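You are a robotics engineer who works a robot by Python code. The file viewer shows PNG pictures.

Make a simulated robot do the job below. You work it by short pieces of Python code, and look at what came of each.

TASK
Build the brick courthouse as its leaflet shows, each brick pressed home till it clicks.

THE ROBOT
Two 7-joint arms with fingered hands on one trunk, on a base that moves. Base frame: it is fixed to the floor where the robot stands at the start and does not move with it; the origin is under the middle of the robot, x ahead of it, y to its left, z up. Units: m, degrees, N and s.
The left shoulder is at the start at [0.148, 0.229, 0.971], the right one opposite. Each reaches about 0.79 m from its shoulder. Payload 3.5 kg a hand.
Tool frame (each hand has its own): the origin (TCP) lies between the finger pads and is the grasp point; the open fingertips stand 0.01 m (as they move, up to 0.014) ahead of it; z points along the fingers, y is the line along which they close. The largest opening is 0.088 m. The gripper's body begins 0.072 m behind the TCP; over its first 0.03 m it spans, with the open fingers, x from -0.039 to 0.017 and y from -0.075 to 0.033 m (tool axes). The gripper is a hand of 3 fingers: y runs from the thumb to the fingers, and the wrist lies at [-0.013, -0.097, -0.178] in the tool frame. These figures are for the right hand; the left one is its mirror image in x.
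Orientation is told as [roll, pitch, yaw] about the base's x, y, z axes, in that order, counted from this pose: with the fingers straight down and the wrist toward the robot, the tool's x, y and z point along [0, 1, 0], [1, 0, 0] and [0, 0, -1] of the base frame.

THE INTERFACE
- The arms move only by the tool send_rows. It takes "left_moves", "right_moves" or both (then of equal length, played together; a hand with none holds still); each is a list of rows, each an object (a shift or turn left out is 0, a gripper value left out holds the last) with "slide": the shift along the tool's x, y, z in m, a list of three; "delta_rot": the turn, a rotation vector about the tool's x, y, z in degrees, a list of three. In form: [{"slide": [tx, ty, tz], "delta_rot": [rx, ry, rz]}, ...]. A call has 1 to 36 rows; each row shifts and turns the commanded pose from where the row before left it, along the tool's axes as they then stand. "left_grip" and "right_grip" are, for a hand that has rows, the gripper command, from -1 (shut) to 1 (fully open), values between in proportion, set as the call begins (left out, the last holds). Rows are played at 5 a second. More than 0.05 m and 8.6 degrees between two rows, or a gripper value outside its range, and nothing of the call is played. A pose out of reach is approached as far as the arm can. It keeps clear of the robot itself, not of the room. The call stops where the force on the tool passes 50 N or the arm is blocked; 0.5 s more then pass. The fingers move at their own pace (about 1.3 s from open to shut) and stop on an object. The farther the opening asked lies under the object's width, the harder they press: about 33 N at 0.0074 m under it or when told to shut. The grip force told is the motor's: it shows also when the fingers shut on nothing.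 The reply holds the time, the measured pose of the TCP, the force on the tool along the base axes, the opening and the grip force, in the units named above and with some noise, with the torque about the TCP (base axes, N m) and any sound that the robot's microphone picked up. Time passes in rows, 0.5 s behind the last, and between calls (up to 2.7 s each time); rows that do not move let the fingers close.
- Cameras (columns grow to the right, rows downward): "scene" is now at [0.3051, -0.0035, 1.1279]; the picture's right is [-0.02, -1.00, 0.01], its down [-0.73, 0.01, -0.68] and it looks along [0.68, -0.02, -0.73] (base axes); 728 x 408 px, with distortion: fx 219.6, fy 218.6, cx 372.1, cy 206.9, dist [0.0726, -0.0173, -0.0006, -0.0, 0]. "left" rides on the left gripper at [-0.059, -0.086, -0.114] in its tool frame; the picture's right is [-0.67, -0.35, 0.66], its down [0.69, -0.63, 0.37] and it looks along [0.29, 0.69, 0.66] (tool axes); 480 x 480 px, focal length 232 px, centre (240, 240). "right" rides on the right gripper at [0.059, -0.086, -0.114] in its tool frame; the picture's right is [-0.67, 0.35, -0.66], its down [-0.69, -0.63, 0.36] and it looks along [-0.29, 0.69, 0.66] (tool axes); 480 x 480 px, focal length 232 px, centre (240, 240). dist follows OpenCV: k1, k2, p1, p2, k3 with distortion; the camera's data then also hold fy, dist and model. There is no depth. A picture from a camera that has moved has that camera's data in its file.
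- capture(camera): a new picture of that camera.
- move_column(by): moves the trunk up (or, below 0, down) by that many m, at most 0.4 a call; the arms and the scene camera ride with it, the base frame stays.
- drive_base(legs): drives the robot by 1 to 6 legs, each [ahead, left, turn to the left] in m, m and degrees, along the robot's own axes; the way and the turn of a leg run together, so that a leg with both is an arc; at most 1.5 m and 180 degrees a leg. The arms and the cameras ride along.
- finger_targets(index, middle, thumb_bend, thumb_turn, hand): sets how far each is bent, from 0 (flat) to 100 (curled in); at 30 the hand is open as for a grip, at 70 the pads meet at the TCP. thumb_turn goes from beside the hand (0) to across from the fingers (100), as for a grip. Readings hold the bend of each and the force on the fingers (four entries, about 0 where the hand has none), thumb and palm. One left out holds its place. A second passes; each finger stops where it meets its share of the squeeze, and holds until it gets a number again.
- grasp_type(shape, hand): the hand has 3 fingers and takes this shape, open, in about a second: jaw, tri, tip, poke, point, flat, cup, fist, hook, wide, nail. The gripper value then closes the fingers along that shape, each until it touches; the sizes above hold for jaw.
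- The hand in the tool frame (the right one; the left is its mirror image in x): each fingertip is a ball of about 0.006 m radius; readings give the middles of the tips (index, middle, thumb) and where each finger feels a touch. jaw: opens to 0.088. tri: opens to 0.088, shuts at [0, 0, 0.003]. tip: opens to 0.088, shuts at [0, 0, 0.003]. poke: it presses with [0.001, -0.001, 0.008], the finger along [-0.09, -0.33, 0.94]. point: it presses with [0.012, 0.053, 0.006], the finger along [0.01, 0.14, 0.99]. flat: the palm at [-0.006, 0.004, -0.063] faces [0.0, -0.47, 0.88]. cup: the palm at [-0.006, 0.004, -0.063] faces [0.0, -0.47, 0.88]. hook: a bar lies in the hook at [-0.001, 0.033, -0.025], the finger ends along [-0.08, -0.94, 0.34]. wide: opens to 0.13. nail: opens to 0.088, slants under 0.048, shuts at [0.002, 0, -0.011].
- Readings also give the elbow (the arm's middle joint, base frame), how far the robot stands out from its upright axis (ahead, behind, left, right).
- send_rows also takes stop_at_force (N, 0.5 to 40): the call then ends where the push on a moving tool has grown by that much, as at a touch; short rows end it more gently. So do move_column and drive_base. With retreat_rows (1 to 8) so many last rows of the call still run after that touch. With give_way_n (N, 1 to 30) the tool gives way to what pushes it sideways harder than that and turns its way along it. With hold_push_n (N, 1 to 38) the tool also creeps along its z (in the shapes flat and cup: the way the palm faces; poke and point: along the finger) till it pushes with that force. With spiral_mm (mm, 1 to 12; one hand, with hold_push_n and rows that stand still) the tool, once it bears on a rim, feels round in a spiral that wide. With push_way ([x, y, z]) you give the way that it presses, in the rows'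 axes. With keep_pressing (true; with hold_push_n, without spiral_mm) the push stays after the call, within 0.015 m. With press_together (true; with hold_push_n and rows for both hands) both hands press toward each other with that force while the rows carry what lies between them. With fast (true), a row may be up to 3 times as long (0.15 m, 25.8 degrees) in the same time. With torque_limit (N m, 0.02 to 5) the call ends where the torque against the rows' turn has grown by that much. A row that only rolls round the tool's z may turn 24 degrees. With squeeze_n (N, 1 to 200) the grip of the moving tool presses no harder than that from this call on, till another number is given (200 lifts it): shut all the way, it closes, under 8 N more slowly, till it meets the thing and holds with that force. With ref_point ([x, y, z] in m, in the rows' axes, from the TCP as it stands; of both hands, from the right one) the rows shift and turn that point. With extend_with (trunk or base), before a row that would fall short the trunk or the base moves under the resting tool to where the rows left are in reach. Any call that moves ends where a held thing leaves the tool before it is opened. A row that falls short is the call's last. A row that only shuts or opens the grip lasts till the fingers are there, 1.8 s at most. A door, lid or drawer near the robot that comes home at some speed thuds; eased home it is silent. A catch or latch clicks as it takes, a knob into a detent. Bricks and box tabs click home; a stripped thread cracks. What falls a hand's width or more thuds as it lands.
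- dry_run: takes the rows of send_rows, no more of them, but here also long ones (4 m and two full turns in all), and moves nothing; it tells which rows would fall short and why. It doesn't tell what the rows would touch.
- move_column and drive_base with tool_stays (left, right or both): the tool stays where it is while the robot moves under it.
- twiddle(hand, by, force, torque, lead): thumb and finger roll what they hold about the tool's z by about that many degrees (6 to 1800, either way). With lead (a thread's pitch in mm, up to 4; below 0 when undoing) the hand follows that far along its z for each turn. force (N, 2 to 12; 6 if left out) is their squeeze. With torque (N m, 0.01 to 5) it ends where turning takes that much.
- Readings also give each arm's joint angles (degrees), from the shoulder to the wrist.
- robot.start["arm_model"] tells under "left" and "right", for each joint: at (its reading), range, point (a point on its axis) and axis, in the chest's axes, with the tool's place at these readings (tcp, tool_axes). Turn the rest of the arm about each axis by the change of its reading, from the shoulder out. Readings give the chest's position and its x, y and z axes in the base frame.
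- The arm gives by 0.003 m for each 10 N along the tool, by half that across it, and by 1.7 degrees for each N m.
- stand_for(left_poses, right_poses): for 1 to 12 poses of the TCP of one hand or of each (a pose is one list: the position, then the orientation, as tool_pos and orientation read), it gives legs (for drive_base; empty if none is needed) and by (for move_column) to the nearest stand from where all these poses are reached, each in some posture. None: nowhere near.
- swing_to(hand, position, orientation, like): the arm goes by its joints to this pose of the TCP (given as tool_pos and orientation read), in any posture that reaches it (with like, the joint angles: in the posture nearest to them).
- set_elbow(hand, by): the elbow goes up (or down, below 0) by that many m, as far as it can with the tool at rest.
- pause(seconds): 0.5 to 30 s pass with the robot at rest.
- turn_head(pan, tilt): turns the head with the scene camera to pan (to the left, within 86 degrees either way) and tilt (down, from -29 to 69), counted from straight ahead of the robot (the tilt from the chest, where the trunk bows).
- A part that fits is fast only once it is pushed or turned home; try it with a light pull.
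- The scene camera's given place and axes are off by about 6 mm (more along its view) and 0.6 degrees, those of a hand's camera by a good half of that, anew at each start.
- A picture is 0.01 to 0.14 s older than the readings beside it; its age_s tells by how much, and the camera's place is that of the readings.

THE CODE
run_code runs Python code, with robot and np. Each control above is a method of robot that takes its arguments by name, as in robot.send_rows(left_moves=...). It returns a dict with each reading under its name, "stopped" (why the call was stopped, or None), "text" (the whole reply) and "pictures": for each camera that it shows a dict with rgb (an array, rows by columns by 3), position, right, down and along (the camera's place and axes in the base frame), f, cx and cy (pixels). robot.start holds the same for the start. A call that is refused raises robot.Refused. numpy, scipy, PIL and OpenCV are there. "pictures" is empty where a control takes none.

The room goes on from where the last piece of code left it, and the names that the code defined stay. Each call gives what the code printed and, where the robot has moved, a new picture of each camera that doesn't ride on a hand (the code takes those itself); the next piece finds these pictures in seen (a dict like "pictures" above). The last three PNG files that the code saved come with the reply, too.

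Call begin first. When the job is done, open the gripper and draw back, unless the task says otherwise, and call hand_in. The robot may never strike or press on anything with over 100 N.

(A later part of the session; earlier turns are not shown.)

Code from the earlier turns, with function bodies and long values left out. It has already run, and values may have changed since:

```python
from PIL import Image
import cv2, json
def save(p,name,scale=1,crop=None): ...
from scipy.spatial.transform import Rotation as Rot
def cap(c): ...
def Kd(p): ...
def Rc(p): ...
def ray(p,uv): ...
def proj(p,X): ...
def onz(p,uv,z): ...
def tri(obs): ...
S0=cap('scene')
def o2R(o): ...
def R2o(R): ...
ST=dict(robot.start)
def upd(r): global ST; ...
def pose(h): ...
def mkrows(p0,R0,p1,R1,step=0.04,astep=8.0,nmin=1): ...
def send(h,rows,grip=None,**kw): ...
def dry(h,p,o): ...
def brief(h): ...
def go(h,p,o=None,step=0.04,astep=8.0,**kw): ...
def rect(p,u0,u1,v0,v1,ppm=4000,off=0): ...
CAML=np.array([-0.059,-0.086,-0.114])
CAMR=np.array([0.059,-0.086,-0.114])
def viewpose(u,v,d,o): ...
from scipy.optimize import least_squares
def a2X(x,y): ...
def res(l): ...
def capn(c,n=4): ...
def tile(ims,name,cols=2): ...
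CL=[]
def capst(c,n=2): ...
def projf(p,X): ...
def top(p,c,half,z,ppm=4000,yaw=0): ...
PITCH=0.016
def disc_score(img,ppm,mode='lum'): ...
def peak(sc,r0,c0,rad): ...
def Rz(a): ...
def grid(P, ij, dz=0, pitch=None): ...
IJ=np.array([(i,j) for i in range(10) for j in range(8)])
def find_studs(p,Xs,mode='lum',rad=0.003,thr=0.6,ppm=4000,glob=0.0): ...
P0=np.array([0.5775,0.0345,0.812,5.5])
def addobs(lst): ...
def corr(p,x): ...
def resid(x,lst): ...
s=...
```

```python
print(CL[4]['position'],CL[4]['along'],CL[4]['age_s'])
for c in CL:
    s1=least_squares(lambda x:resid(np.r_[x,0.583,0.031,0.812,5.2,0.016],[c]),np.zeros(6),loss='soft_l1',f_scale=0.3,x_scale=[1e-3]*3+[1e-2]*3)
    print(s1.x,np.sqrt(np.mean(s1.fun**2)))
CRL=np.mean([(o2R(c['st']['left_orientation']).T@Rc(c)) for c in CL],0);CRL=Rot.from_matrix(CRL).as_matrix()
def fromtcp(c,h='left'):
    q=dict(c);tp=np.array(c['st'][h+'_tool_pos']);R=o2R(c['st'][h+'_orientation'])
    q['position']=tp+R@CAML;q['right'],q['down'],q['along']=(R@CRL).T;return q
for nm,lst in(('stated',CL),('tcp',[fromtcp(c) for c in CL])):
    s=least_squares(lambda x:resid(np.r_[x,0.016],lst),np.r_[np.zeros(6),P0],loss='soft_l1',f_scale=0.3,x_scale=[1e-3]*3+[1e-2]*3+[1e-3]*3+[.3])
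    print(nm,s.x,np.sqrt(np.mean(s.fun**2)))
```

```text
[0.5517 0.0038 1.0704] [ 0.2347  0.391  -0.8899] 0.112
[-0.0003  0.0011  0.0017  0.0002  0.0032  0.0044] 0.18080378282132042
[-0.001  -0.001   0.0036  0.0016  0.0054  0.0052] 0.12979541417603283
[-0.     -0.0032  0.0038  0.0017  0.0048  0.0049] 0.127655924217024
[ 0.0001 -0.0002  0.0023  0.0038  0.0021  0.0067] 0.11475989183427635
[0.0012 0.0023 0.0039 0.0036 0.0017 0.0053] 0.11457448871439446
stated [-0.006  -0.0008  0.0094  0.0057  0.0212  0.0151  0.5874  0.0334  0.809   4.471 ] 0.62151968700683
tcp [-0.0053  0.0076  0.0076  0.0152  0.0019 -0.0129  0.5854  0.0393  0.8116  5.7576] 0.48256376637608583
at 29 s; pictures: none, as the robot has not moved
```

```python
AM=robot.start['arm_model']
def fk(h,q,chest=None):
    m=AM[h];R=np.eye(3);t=np.zeros(3);pts=[];axs=[]
    for k in range(7):
        a=np.array(m['axis'][k]);a=a/np.linalg.norm(a);p=np.array(m['point'][k])
        pts.append(R@p+t);axs.append(R@a)
        Rk=Rot.from_rotvec(a*np.radians(q[k]-m['at'][k])).as_matrix()
        t=R@(p-Rk@p)+t;R=R@Rk
    cp,cR=chest if chest is not None else (np.array(ST['chest position']),np.array(ST['chest axes']).T)
    return cR@(R@np.array(m['tcp'])+t)+cp,cR@R@np.array(m['tool_axes']).T,np.array(pts)@cR.T+cp,np.array(axs)@cR.T
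for h in('left','right'):
    p,R,pts,_=fk(h,ST[h+'_joint angles']);print(p,R2o(R),ST[h+'_tool_pos'],ST[h+'_orientation']);print(pts)
def ik(h,p,R,q0,chest=None,w=0.0003):
    rg=np.array(AM[h]['range']);mid=rg.mean(1);hw=(rg[:,1]-rg[:,0])/2
    def f(q):
        a,B,_,_=fk(h,q,chest);return np.r_[(a-p),0.2*Rot.from_matrix(B@R.T).as_rotvec(),w*((q-mid)/hw)**3]
    s=least_squares(f,np.clip(q0,rg[:,0]+1e-3,rg[:,1]-1e-3),bounds=(rg[:,0],rg[:,1]),x_scale=30,max_nfev=100)
    return s.x,np.linalg.norm(s.fun[:6]),np.minimum(s.x-rg[:,0],rg[:,1]-s.x).min()
go('left',[0.56,0.30,0.98],[0,0,0]);print(brief('left'))
for p,o in[([0.58,0.03,0.86],[0,0,5]),([0.58,0.03,0.86],[0,0,95]),([0.58,0.03,0.86],[0,0,-85]),([0.6,-0.4,0.85],[0,0,0]),([0.8,-0.2,0.85],[0,0,0])]:
    print(p,o,dry('right',p,o))
    print(ik('right',np.array(p),o2R(o),ST['right_joint angles']))
```

```text
[0.5553 0.0732 0.933 ] [ 0.0159 24.6736 20.0043] [0.5601, 0.071, 0.9309] [0.2, 24.8, 19.8]
[[0.1302 0.1742 0.9357]
 [0.1546 0.2308 0.9628]
 [0.2206 0.2669 1.013 ]
 [0.3884 0.3256 1.1298]
 [0.4511 0.2541 1.1424]
 [0.538  0.0804 1.135 ]
 [0.5491 0.0844 1.0813]]
[ 0.3931 -0.3929  1.1301] [ 0.0536 -0.0807  0.0136] [0.397, -0.3966, 1.1277] [0.2, 0.1, 0.0]
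[[ 0.1302 -0.1718  0.9359]
 [ 0.1536 -0.2349  0.9409]
 [ 0.124  -0.3032  0.992 ]
 [ 0.0767 -0.4581  1.1299]
 [ 0.1425 -0.4557  1.1995]
 [ 0.296  -0.4059  1.3078]
 [ 0.3292 -0.4058  1.2639]]
left p=[0.5599 0.3004 0.9778] o=[-0.2, -0.1, 0.5] F=[0.2, 0.5, 0.1] M=[0.01, 0.01, 0.02] open=0.0 gf=0.0 j=[150.3, 99.2, -98.1, 113.5, -114.4, 91.3, -160.9] stop=None
[0.58, 0.03, 0.86] [0, 0, 5] right hand would fall short: row 10, 11, 12, 13, 14 (row 10: joint 2 at its end (1 is at the shoulder); short by 0.015 m and 0.0 degrees; another posture of the arm reaches the last pose; with extend_with the robot looks for a place from which the rows are in reach)
right fingertips at the last pose, as now bent (base frame): [[0.626, 0.039, 0.859], [0.628, 0.025, 0.858], [0.528, 0.025, 0.86]]
(array([-49.9826, 147.    ,  90.0134, 117.5184,  85.2058, -61.7928, 101.023 ]), np.float64(0.10717336729850871), np.float64(2.4584778657299466e-11))
[0.58, 0.03, 0.86] [0, 0, 95] right hand would fall short: row 11, 12, 13, 14 (row 11: joint 2 at its end (1 is at the shoulder); short by 0.017 m and 3.0 degrees; another posture of the arm reaches the last pose; with extend_with the robot looks for a place from which the rows are in reach)
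right fingertips at the last pose, as now bent (base frame): [[0.568, 0.078, 0.858], [0.582, 0.08, 0.857], [0.582, -0.02, 0.859]]
(array([-54.7802, 147.    ,  90.0147, 103.48  , 141.9729, -42.7018, -32.758 ]), np.float64(0.09927578846075871), np.float64(5.843503458891064e-11))
[0.58, 0.03, 0.86] [0, 0, -85] right hand would fall short: row 8, 9, 10, 11, 12, 13, 14 (row 8: joint 2 at its end (1 is at the shoulder); short by 0.032 m and 5.0 degrees; another posture of the arm reaches the last pose; with extend_with the robot looks for a place from which the rows are in reach)
right fingertips at the last pose, as now bent (base frame): [[0.587, -0.019, 0.858], [0.573, -0.021, 0.857], [0.573, 0.079, 0.859]]
(array([-42.5179, 147.    ,  85.6783, 111.3382, 124.7257, -89.5696, 172.    ]), np.float64(0.19888194246864704), np.float64(2.842170943040401e-14))
[0.6, -0.4, 0.85] [0, 0, 0] every row is in reach
right fingertips at the last pose, as now bent (base frame): [[0.647, -0.396, 0.85], [0.648, -0.41, 0.849], [0.548, -0.4, 0.851]]
(array([ 54.4898,  94.9524, -15.5192, 104.0075, 103.2101, -81.1374,  53.4343]), np.float64(6.848945613941893e-08), np.float64(39.9924924220134))
[0.8, -0.2, 0.85] [0, 0, 0] right hand would fall short: row 11, 12, 13, 14 (row 11: joint 2 at its end (1 is at the shoulder); short by 0.025 m and 0.0 degrees; another posture of the arm reaches the last pose; with extend_with the robot looks for a place from which the rows are in reach)
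right fingertips at the last pose, as now bent (base frame): [[0.847, -0.195, 0.85], [0.848, -0.209, 0.849], [0.748, -0.2, 0.851]]
(array([-62.0824, 147.    ,  90.0134,  77.402 ,  89.0745, -48.8298,  60.4647]), np.float64(0.08572144281050366), np.float64(2.842170943040401e-14))
at 31 s; pictures: scene
```

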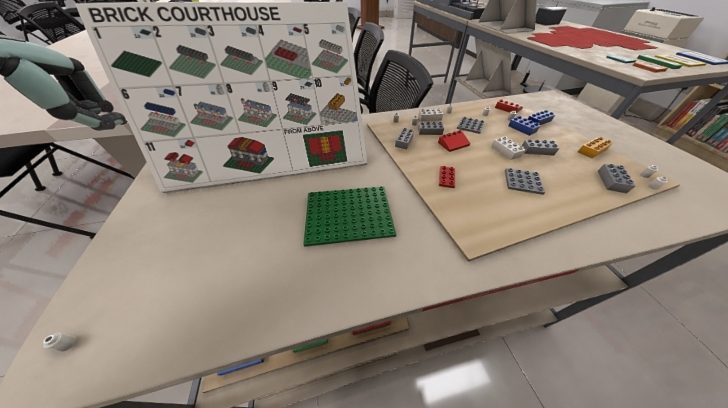

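```python
img,X=top(S0,(0.68,-0.30),(0.30,0.42),0.825,1800)
img=img.copy()
for x in np.arange(0.4,0.99,0.1):
    r=int((X[0,0,0]-x)*1800);cv2.line(img,(0,r),(20,r),(255,0,0),1);cv2.putText(img,f'{x:.1f}',(22,r+4),0,0.5,(255,0,0))
for y in np.arange(-0.7,0.11,0.1):
    c=int((X[0,0,1]-y)*1800);cv2.line(img,(c,0),(c,20),(255,0,0),1);cv2.putText(img,f'{y:.1f}',(c-15,35),0,0.5,(255,0,0))
Image.fromarray(img).save('a.png')
rng=np.random.default_rng(0)
def ikall(h,p,o,n=25,chest=None):
    rg=np.array(AM[h]['range']);sol=[]
    for k in range(n):
        q,e,m=ik(h,np.array(p),o2R(o),rng.uniform(rg[:,0],rg[:,1]),chest,w=0.003)
        if e<0.002 and not any(np.abs(q-s[0]).max()<15 for s in sol):sol.append((q,m))
    return sol
for p,o in[([0.58,0.03,0.86],[0,0,5]),([0.58,0.03,0.86],[0,0,95]),([0.58,0.03,0.86],[0,0,-85]),([0.8,-0.2,0.85],[0,0,0])]:
    print(p,o)
    for q,m in ikall('right',p,o):print('  ',q.round(),round(m),fk('right',q)[2][3])
```

```text
[0.58, 0.03, 0.86] [0, 0, 5]
   [ 139.   43.  -95.  102. -127.   85. -116.] 31 [ 0.4239 -0.2659  1.0955]
   [  83.  -22.    2.  100.   42. -161.   79.] 1 [ 0.347  -0.054   0.7936]
   [ 123.   42.  -75.  102.  100. -104.  117.] 42 [ 0.4473 -0.2758  1.0282]
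   [ 83. -21.   2. 100.  78. 162. 116.] 2 [ 0.3486 -0.0561  0.7932]
[0.58, 0.03, 0.86] [0, 0, 95]
   [155. -23. 137.  81.  61. 126.  23.] 0 [0.3236 0.0065 1.0523]
   [116.  45. -70.  82. -84.  78. 123.] 49 [ 0.4472 -0.3047  0.9988]
   [ 100.   34.  -41.   81.  126. -103.    3.] 38 [ 0.4538 -0.2784  0.9136]
   [ 90.   4.   1.  81. 158. 164.  66.] 0 [ 0.4258 -0.1587  0.8304]
   [ 155.   36. -137.   81. -154.  -54.  -66.] 10 [ 0.3909 -0.2244  1.1518]
[0.58, 0.03, 0.86] [0, 0, -85]
   [ 147.   13. -114.   58. -111.  134.  -85.] 23 [ 0.4017 -0.1092  1.0908]
[0.8, -0.2, 0.85] [0, 0, 0]
   [114.  -0.  73.  53. 102.  91. 131.] 23 [ 0.443  -0.1318  0.9369]
   [ 124.   50.  -98.   53. -104.   64. -164.] 8 [ 0.4362 -0.3188  1.0315]
   [100.  38. -30.  52.  71. -96.  52.] 50 [ 0.4504 -0.3009  0.9237]
   [  96.   22.    6.   52.   43. -106.   41.] 45 [ 0.4534 -0.2426  0.8892]
at 31 s; pictures: a.png
```

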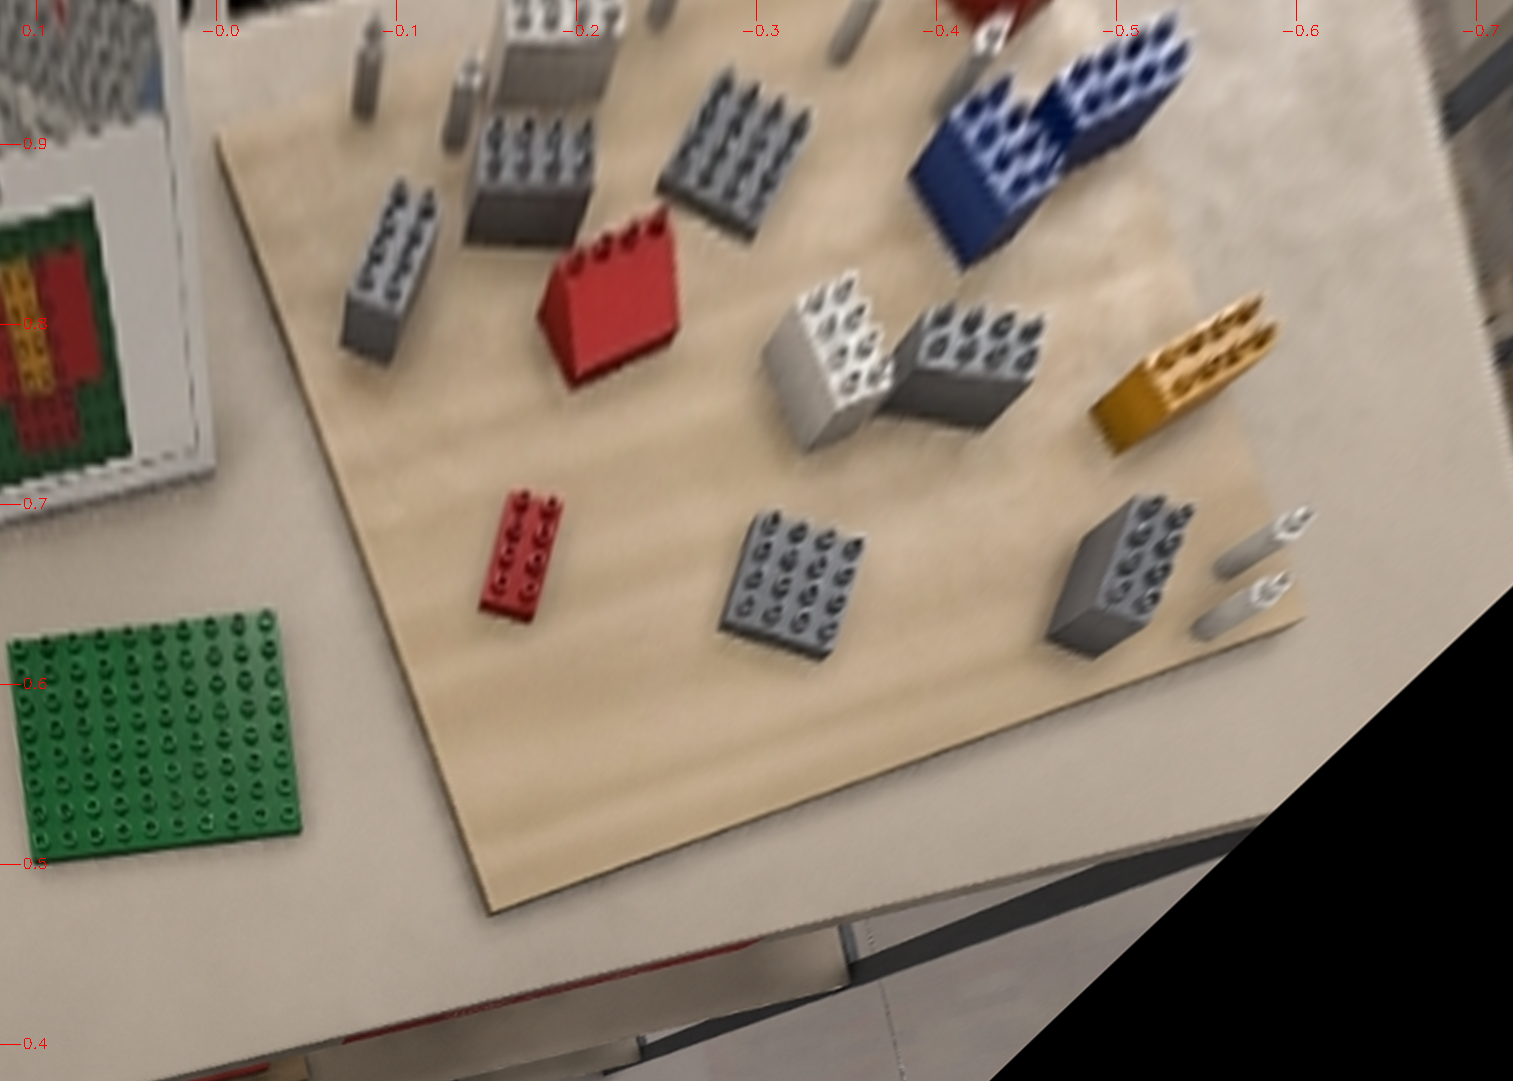

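```python
q,e,m=ik('right',np.array([0.60,-0.25,1.02]),o2R([0,0,10]),[123,60,-60,100,110,-104,100],w=0.003);print(q,e,m,fk('right',q)[2])
r=upd(robot.swing_to(hand='right',position=[0.60,-0.25,1.02],orientation=[0,0,10],like=q.tolist()));print(brief('right'),ST['right_elbow'])
for p,o in[([0.58,0.03,0.86],[0,0,5]),([0.58,0.03,0.86],[0,0,95]),([0.6,-0.4,0.85],[0,0,0]),([0.8,-0.2,0.85],[0,0,0]),([0.9,-0.2,0.85],[0,0,0])]:
    print(p,o,dry('right',p,o).split('\n')[0])
R1=capst('right');save(R1,'r.png',2.5)
```

```text
[ 119.7787   82.5963  -55.1206   98.096   124.0576 -107.6322   70.1636] 2.3750407852069278e-05 39.94243042482047 [[ 0.1299 -0.1712  0.936 ]
 [ 0.1574 -0.2298  0.955 ]
 [ 0.2044 -0.3028  0.98  ]
 [ 0.3323 -0.4561  1.0535]
 [ 0.4    -0.4136  1.1065]
 [ 0.5068 -0.2794  1.1978]
 [ 0.5394 -0.2736  1.1539]]
right p=[ 0.6013 -0.2499  1.0201] o=[0.0, 0.2, 10.0] F=[0.2, 0.6, -0.1] M=[-0.02, 0.04, -0.02] open=0.0878 gf=0.0 j=[118.9, 82.4, -53.8, 98.8, 124.4, -108.8, 71.4] stop=None [0.3316, -0.4588, 1.0556]
[0.58, 0.03, 0.86] [0, 0, 5] every row is in reach
[0.58, 0.03, 0.86] [0, 0, 95] every row is in reach
[0.6, -0.4, 0.85] [0, 0, 0] every row is in reach
[0.8, -0.2, 0.85] [0, 0, 0] every row is in reach
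[0.9, -0.2, 0.85] [0, 0, 0] right hand would fall short: row 8, 9 (row 8: the arm is stretched; short by 0.036 m and 1.0 degrees; no clear posture reaches the last pose from here; it does with the base 0.2 m ahead and 0.0 to the left; with extend_with the robot looks for a place from which the rows are in reach)
at 33 s; pictures: scene, r.png
```

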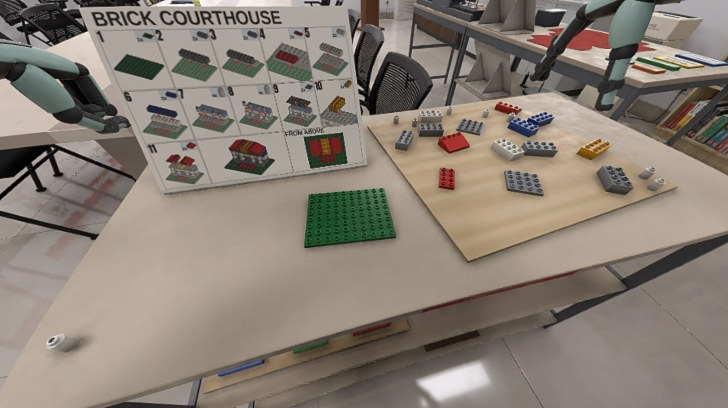

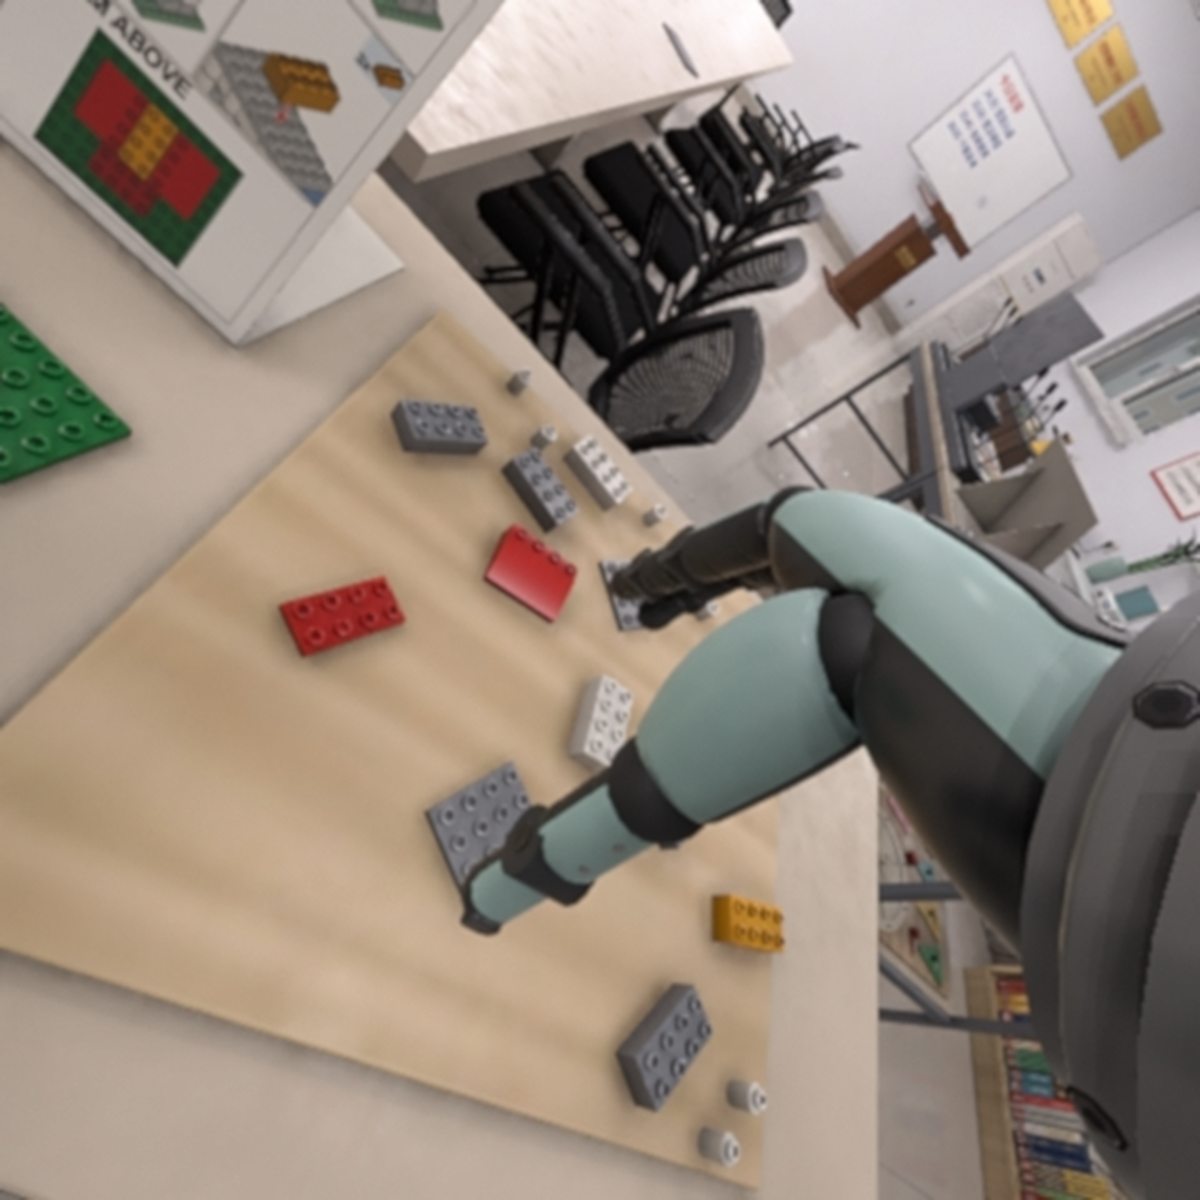

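```python
CR=[]
poses=[([0.56,-0.06,0.92],[0,0,0]),([0.55,-0.03,0.87],[0,0,20]),([0.58,-0.05,0.87],[0,15,5]),([0.58,0.02,0.90],[0,0,5]),([0.58,0.03,0.87],[0,0,45]),([0.58,0.03,0.88],[0,0,95]),([0.61,-0.02,0.88],[0,0,70])]
for p,o in poses:
    go('right',p,o);upd(robot.pause(seconds=0.5));print(brief('right'))
    CR.append(capst('right'))
tile([c['rgb'] for c in CR],'a.png',4)
addobs(CR)
for c in CR:
    s1=least_squares(lambda x:resid(np.r_[x,0.583,0.031,0.812,5.2,0.016],[c]),np.zeros(6),loss='soft_l1',f_scale=0.3,x_scale=[1e-3]*3+[1e-2]*3)
    tp=np.array(c['st']['right_tool_pos']);R=o2R(c['st']['right_orientation'])
    print(s1.x,np.sqrt(np.mean(s1.fun**2)),R.T@(c['position']-tp))
```

```text
right p=[ 0.5584 -0.0612  0.9182] o=[-0.1, 0.0, -0.1] F=[-0.7, 0.7, -0.8] M=[0.0, -0.02, 0.01] open=0.0878 gf=0.1 j=[126.7, 58.6, -71.2, 114.6, 112.3, -111.3, 120.4] stop=None
right p=[ 0.5509 -0.0285  0.8718] o=[0.3, -0.3, 20.1] F=[0.0, 0.3, -0.3] M=[-0.02, 0.0, -0.01] open=0.0878 gf=0.0 j=[114.5, 55.8, -64.5, 117.7, 100.0, -99.6, 99.7] stop=None
right p=[ 0.5798 -0.0504  0.8703] o=[-0.4, 15.2, 4.8] F=[0.7, -0.8, 1.1] M=[0.02, -0.04, 0.0] open=0.0878 gf=0.1 j=[120.7, 52.3, -71.4, 99.7, 118.5, -107.9, 104.1] stop=None
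right p=[0.5793 0.0216 0.9005] o=[0.1, 0.0, 4.9] F=[0.0, -0.2, -0.2] M=[0.01, -0.02, -0.03] open=0.0878 gf=0.0 j=[127.2, 43.9, -73.3, 102.0, 106.0, -106.9, 116.0] stop=None
right p=[0.5809 0.029  0.8697] o=[-0.2, -0.1, 44.9] F=[0.4, 0.4, -0.5] M=[0.04, -0.02, 0.0] open=0.0878 gf=0.1 j=[109.4, 45.6, -57.7, 102.2, 99.8, -89.1, 63.0] stop=None
right p=[0.5794 0.0297 0.88  ] o=[0.3, 0.1, 94.9] F=[-0.5, 0.9, 0.9] M=[-0.01, 0.02, 0.02] open=0.0878 gf=0.2 j=[105.4, 38.0, -46.7, 81.5, 131.1, -98.6, 1.7] stop=None
right p=[ 0.6094 -0.0188  0.8795] o=[0.0, -0.2, 70.3] F=[0.2, -0.3, -0.2] M=[0.01, -0.02, -0.02] open=0.0878 gf=0.1 j=[103.3, 48.1, -47.9, 89.9, 118.8, -90.0, 20.0] stop=None
64 [-0.0062 -0.0022 -0.    ] [0.0002 0.0004 0.    ]
70 [-0.0052 -0.0009 -0.    ] [0.0004 0.0006 0.    ]
64 [-0.0055 -0.0026 -0.    ] [0.0006 0.0009 0.    ]
64 [-0.0062 -0.0026 -0.    ] [0.0003 0.0003 0.    ]
42 [-0.0073 -0.0004 -0.    ] [0.0004 0.0008 0.    ]
64 [-0.0062  0.0019 -0.    ] [0.0004 0.0005 0.    ]
70 [-0.0048  0.0004 -0.    ] [0.0004 0.0004 0.    ]
[ 0.0067 -0.0061  0.0074 -0.0004 -0.0036  0.0025] 0.13217431644751856 [ 0.0591 -0.0858 -0.1141]
[ 0.0077 -0.0016  0.0053 -0.0021  0.0014  0.0024] 0.14374173526644937 [ 0.0594 -0.0845 -0.1136]
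[ 0.0095 -0.0054  0.0031  0.0009 -0.0062  0.0044] 0.1310160597061265 [ 0.0592 -0.0849 -0.1135]
[ 0.0051 -0.0057  0.0069  0.0018  0.0045  0.0032] 0.1512850511306432 [ 0.0577 -0.086  -0.115 ]
[ 0.0112  0.0036  0.0051  0.0033 -0.0007  0.0038] 0.12056115091007451 [ 0.0598 -0.0863 -0.112 ]
[ 0.0065  0.0108 -0.0034 -0.0021 -0.0025  0.0021] 0.19491811283009267 [ 0.0582 -0.0841 -0.1128]
[ 0.0081  0.0071  0.0009 -0.0031 -0.0008  0.0011] 0.2203647132395659 [ 0.0574 -0.0852 -0.1148]
at 46 s; pictures: scene, a.png
```

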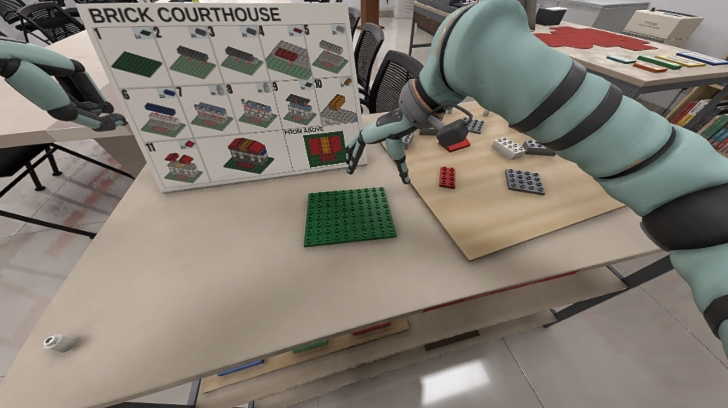

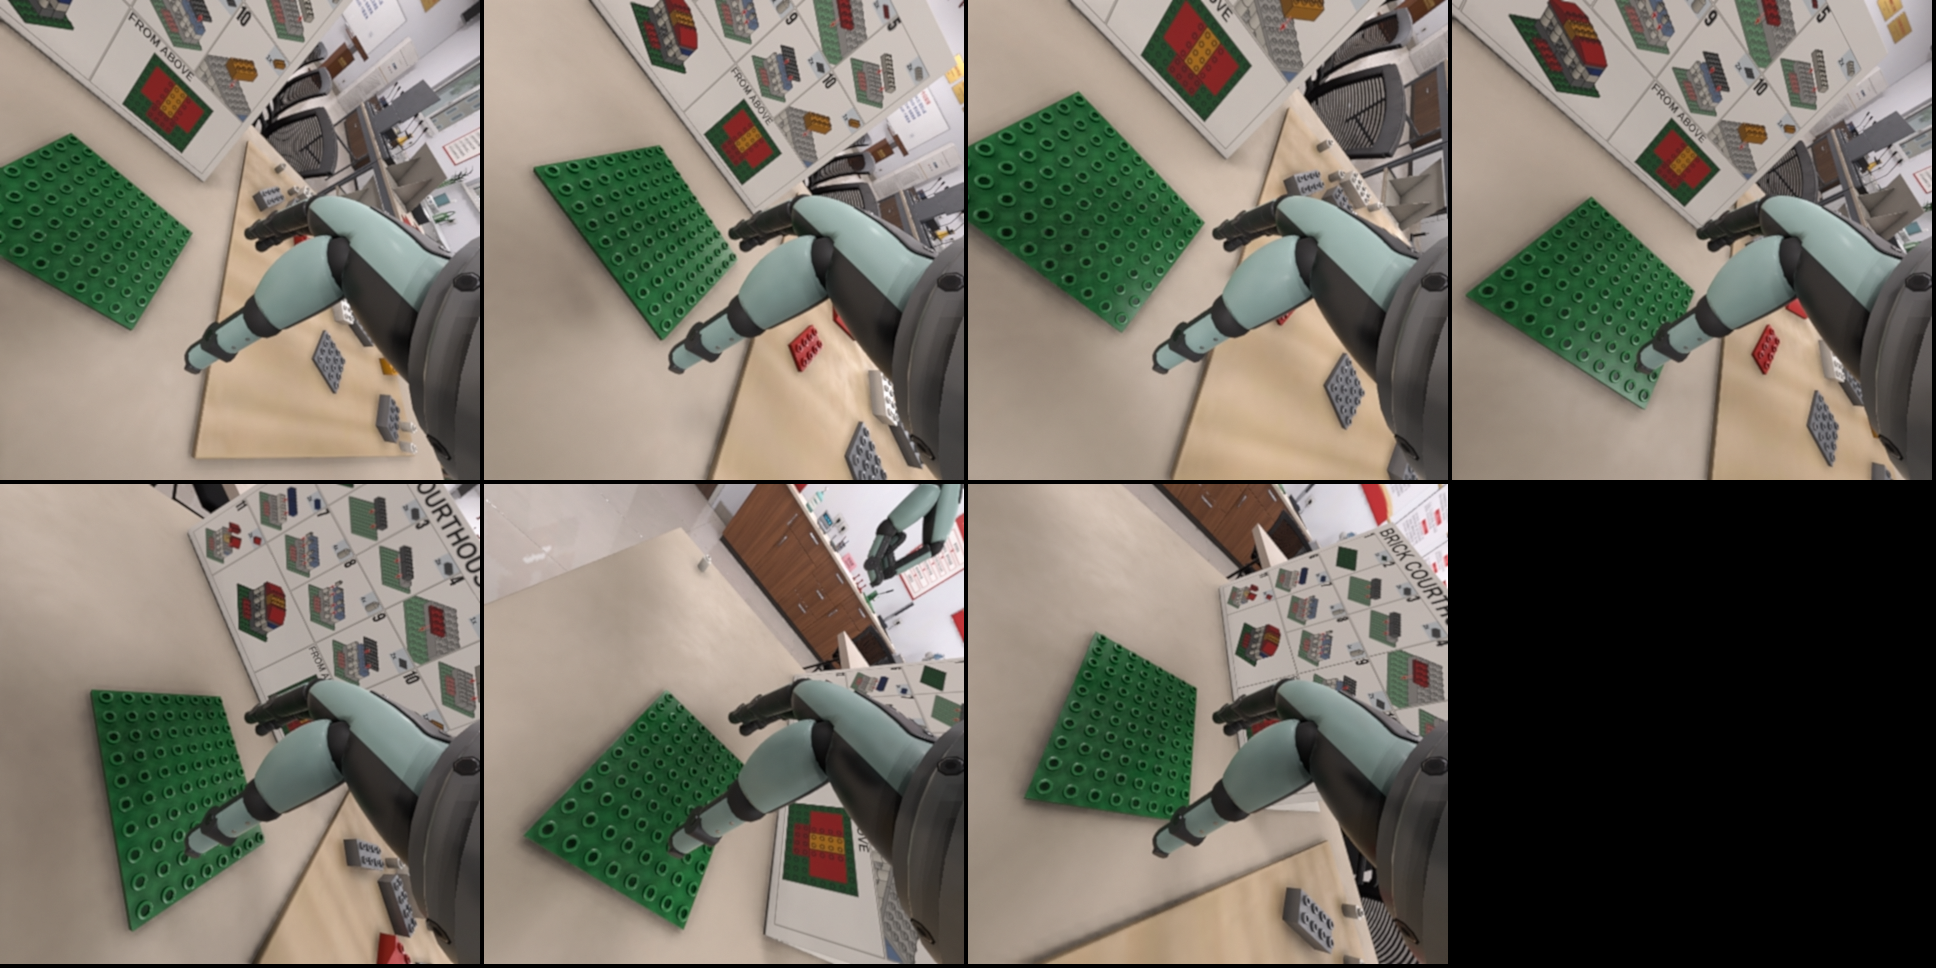

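```python
P0=np.array([0.586,0.032,0.812,5.2])
addobs(CR)
for c in CR:
    s1=least_squares(lambda x:resid(np.r_[x,0.586,0.032,0.812,5.2,0.016],[c]),np.zeros(6),loss='soft_l1',f_scale=0.3,x_scale=[1e-3]*3+[1e-2]*3)
    print(s1.x,np.sqrt(np.mean(s1.fun**2)))
# pose of each camera in the plate frame, then hand-eye fit with pose-level noise
def pnp(c,P):
    s1=least_squares(lambda x:resid(np.r_[x,P,0.016],[c]),np.zeros(6),loss='soft_l1',f_scale=0.3,x_scale=[1e-3]*3+[1e-2]*3)
    return corr(c,s1.x)
for h,lst in(('left',CL),('right',CR)):
    qs=[pnp(c,P0) for c in lst]
    for src in('stated','tcp'):
        def f(x):
            out=[];W=Rot.from_rotvec(x[9:12]).as_matrix()
            for c,q in zip(lst,qs):
                if src=='stated':
                    a=corr(c,x[:6]);pa,Ra=a['position'],Rc(a)
                else:
                    tp=np.array(c['st'][h+'_tool_pos']);R=o2R(c['st'][h+'_orientation'])
                    R0_=Rot.from_matrix(np.mean([(o2R(k['st'][h+'_orientation']).T@Rc(k)) for k in lst],0)).as_matrix()
                    pa=tp+R@((CAML if h=='left' else CAMR)+x[:3]);Ra=R@R0_@Rot.from_rotvec(x[3:6]).as_matrix()
                pb=W@(q['position']-P0[:3])+P0[:3]+x[6:9];Rb=W@Rc(q)
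                out+=list((pa-pb)/0.0008)+list(Rot.from_matrix(Ra@Rb.T).as_rotvec()/0.003)
            return np.r_[out,x[:3]/0.003,x[3:6]/0.005,x[9:11]/0.003]
        s=least_squares(f,np.zeros(12),x_scale=1e-3)
        r=s.fun[:-8].reshape(-1,6);print(h,src,s.x,'rms mm',r[:,:3].std(0)*.8,'deg',np.degrees(r[:,3:].std(0)*.003))
```

```text
74 [ 0.0013  0.0018 -0.    ] [0.0003 0.0004 0.    ]
80 [ 0.0022  0.0032 -0.    ] [0.0004 0.0006 0.    ]
75 [ 0.0018  0.0013 -0.    ] [0.0007 0.0009 0.    ]
74 [ 0.0011  0.0014 -0.    ] [0.0003 0.0004 0.    ]
68 [-0.0003  0.0035 -0.    ] [0.0006 0.0008 0.    ]
69 [ 0.0012  0.0059 -0.    ] [0.0004 0.0005 0.    ]
79 [ 0.0027  0.0044 -0.    ] [0.0004 0.0005 0.    ]
[ 0.0032  0.0016 -0.0011 -0.0032 -0.0069  0.0012] 0.15882240063384248
[ 0.0013  0.0029 -0.0043 -0.004  -0.0009  0.0019] 0.16567420380657025
[ 0.0027  0.0031 -0.0034  0.0006 -0.0074  0.0042] 0.14114196257760325
[ 0.0006  0.0013 -0.0019 -0.0012  0.0019  0.002 ] 0.1802817661303637
[ 0.0019  0.0029 -0.004   0.0002 -0.0001  0.0024] 0.1950497651239374
[-0.0018  0.002  -0.0066  0.     -0.0031  0.0033] 0.21094372615006596
[-0.0013  0.0024 -0.0055 -0.0012 -0.0027  0.0025] 0.24329459555270203
left stated [-0.0032  0.0005  0.007   0.0006  0.0026  0.0023  0.0007  0.003  -0.0014 -0.0006 -0.0002  0.0033] rms mm [0.8364 0.5195 0.475 ] deg [0.0209 0.0905 0.0726]
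left tcp [ 0.005   0.0058  0.003   0.0006  0.0025  0.0019  0.0002  0.0045 -0.0019 -0.0008 -0.0005  0.0037] rms mm [0.3894 0.8064 0.6641] deg [0.0816 0.096  0.0465]
right stated [-0.0026  0.0008 -0.0013  0.0019 -0.0035 -0.0012 -0.0004  0.0042 -0.0034 -0.0004 -0.0009  0.005 ] rms mm [0.7825 0.6922 0.5929] deg [0.1228 0.1386 0.0593]
right tcp [ 0.0007 -0.0017 -0.0001  0.0004 -0.0028  0.0003 -0.0001  0.0033 -0.0018 -0.0005 -0.0008  0.0027] rms mm [0.5472 0.4285 0.6644] deg [0.133  0.1297 0.0652]
at 46 s; pictures: none, as the robot has not moved
```

```python
P0=np.array([0.586,0.0355,0.8102,5.35])
MOUNT={}
for h,lst,dx,dr in(('left',CL,[0.005,0.0058,0.003],[0.0006,0.0025,0.0019]),('right',CR,[0.0007,-0.0017,-0.0001],[0.0004,-0.0028,0.0003])):
    R0_=Rot.from_matrix(np.mean([(o2R(k['st'][h+'_orientation']).T@Rc(k)) for k in lst],0)).as_matrix()
    MOUNT[h]=((CAML if h=='left' else CAMR)+dx,R0_@Rot.from_rotvec(dr).as_matrix())
def hcam(h,n=2):
    c=capst(h,n);c['stated']=(c['position'].copy(),Rc(c));tp,R=pose(h)
    c['position']=tp+R@MOUNT[h][0];c['right'],c['down'],c['along']=(R@MOUNT[h][1]).T;c['hand']=h;c['tp']=tp;c['R']=R
    return c
def tcp_from_cam(q,h):
    R=Rc(q)@MOUNT[h][1].T;return q['position']-R@MOUNT[h][0],R
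def vis(h):
    c=hcam(h);c['obs']=find_studs(c,grid(P0,IJ),'green',0.002,0.6,glob=0.005);q=pnp(c,P0);p,R=tcp_from_cam(q,h);return p,R2o(R),c
go('right',[0.59,0.03,0.85],[0,0,5.3])
Z=lambda n=1:[{'slide':[0,0,0],'delta_rot':[0,0,0]}]*n
for d in([0,0,0],[0,0,0],[0.002,0,0],[0.001,0,0],[-0.001,0,0],[-0.001,0,0],[-0.001,0,0],[0,0.001,0],[0,0.001,0],[0,-0.001,0],[0,-0.001,0],[0,0,0.01],[0,0,-0.01]):
    send('right',[{'slide':d}]+Z(2));p,o,c=vis('right')
    print(d,'read',np.array(ST['right_tool_pos']),ST['right_orientation'],'vis',p,o.round(2),'stated',c['stated'][0]-c['position'],len(c['obs']))
```

```text
[0, 0, 0] read [0.5907 0.0289 0.8512] [0.0, -0.3, 5.6] vis [0.591  0.0287 0.85  ] [-0.1  -0.45  5.51] stated [ 0.0011 -0.0002 -0.0011] 66
[0, 0, 0] read [0.5907 0.0289 0.8512] [0.0, -0.3, 5.6] vis [0.591  0.0287 0.85  ] [-0.12 -0.47  5.51] stated [ 0.0011 -0.0002 -0.001 ] 66
[0.002, 0, 0] read [0.5909 0.0315 0.8511] [0.0, -0.3, 5.6] vis [0.5901 0.0317 0.8504] [-0.15 -0.51  5.52] stated [ 0.0012 -0.0008 -0.002 ] 65
[0.001, 0, 0] read [0.5908 0.0333 0.8501] [0.0, -0.3, 5.6] vis [0.5903 0.0327 0.8497] [-0.11 -0.47  5.52] stated [ 0.0018 -0.002  -0.0012] 64
[-0.001, 0, 0] read [0.5912 0.0313 0.8502] [0.0, -0.3, 5.6] vis [0.5915 0.0314 0.85  ] [ 0.03 -0.45  5.53] stated [ 0.0029 -0.0001 -0.0006] 66
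[-0.001, 0, 0] read [0.5911 0.0314 0.8502] [0.0, -0.3, 5.6] vis [0.5914 0.0315 0.8501] [-0.   -0.48  5.53] stated [ 0.0029 -0.0001 -0.0006] 66
[-0.001, 0, 0] read [0.5909 0.0298 0.8491] [0.0, -0.3, 5.6] vis [0.5916 0.0297 0.8499] [-0.09 -0.47  5.52] stated [ 0.0026 -0.0015  0.0011] 66
[0, 0.001, 0] read [0.5909 0.0299 0.8491] [0.0, -0.3, 5.6] vis [0.5916 0.0298 0.8499] [-0.1  -0.44  5.52] stated [ 0.0026 -0.0015  0.0011] 66
[0, 0.001, 0] read [0.5934 0.0293 0.8492] [0.0, -0.3, 5.6] vis [0.5929 0.0297 0.85  ] [-0.05 -0.42  5.52] stated [ 0.0015 -0.001  -0.    ] 66
[0, -0.001, 0] read [0.5933 0.0301 0.8499] [0.0, -0.3, 5.6] vis [0.592  0.0295 0.8499] [-0.1  -0.49  5.52] stated [ 0.0004 -0.0023 -0.0002] 66
[0, -0.001, 0] read [0.5917 0.0299 0.8494] [0.0, -0.3, 5.6] vis [0.5912 0.0294 0.8503] [-0.08 -0.52  5.54] stated [ 0.0004 -0.0018  0.0006] 66
[0, 0, 0.01] read [0.5933 0.0282 0.8413] [0.1, -0.3, 5.6] vis [0.5913 0.0289 0.841 ] [-0.04 -0.49  5.52] stated [-0.0003 -0.0008 -0.0001] 64
[0, 0, -0.01] read [0.5919 0.0281 0.8509] [-0.2, -0.3, 5.6] vis [0.5906 0.0286 0.8515] [-0.13 -0.53  5.53] stated [ 0.0004  0.0003 -0.0003] 66
at 58 s; pictures: scene
```

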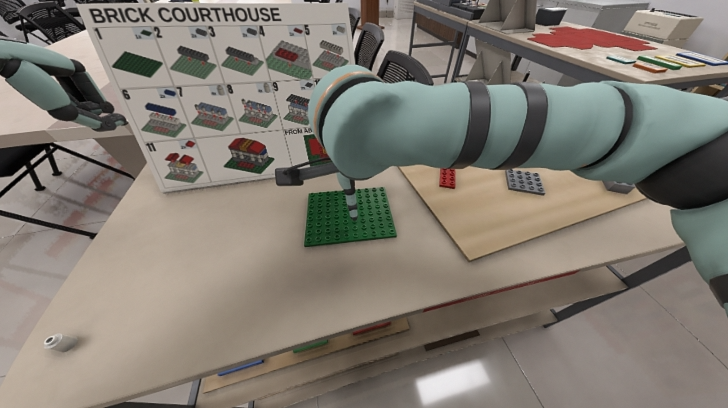

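```python
SV=[]
go('right',[0.60,-0.05,0.93],[0,0,5])
for p,o in[([0.72,-0.28,0.93],[0,10,0]),([0.80,-0.28,0.95],[0,0,0]),([0.79,-0.50,0.95],[0,0,0]),([0.70,-0.62,0.93],[0,10,0]),([0.66,-0.55,0.90],[0,0,10])]:
    t=dry('right',p,o).split('\n')[0];print(t)
    if 'every' not in t: continue
    go('right',p,o);send('right',Z(2));print(brief('right'))
    SV.append(hcam('right'))
tile([top(c,(0.80,-0.33),(0.24,0.30),0.832,1500)[0] for c in SV[:4]],'a.png',2)
```

```text
every row is in reach
right p=[ 0.7197 -0.2803  0.9293] o=[-0.2, 9.9, -0.1] F=[-0.6, -0.3, -0.9] M=[0.0, 0.0, 0.01] open=0.0878 gf=0.0 j=[114.9, 64.7, -59.6, 66.0, 113.5, -106.6, 60.9] stop=None
every row is in reach
right p=[ 0.7995 -0.2801  0.9513] o=[0.2, 0.2, -0.1] F=[-0.1, -0.8, -0.6] M=[0.03, 0.0, 0.02] open=0.0878 gf=0.1 j=[119.2, 51.8, -56.6, 40.2, 99.1, -92.6, 41.7] stop=None
right hand would fall short: row 3, 4, 5, 6 (row 3: the arm is stretched; short by 0.005 m and 0.0 degrees; no clear posture reaches the last pose from here; it does with the base 0.1 m ahead and 0.0 to the left; it does with the tool turned by [0.0, -30.0, 0.0] degrees about the base axes; with extend_with the robot looks for a place from which the rows are in reach)
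right hand would fall short: row 6, 7, 8, 9 (row 6: the arm is stretched; short by 0.03 m and 1.0 degrees; no clear posture reaches the last pose from here; it does with the base 0.2 m ahead and 0.0 to the left; with extend_with the robot looks for a place from which the rows are in reach)
every row is in reach
right p=[ 0.6592 -0.5531  0.8994] o=[0.0, 0.0, 10.1] F=[-0.4, 0.1, 0.7] M=[0.0, -0.02, -0.03] open=0.0878 gf=0.1 j=[88.1, 88.1, -40.1, 53.3, 123.4, -89.1, 4.3] stop=None
at 68 s; pictures: scene, a.png
```

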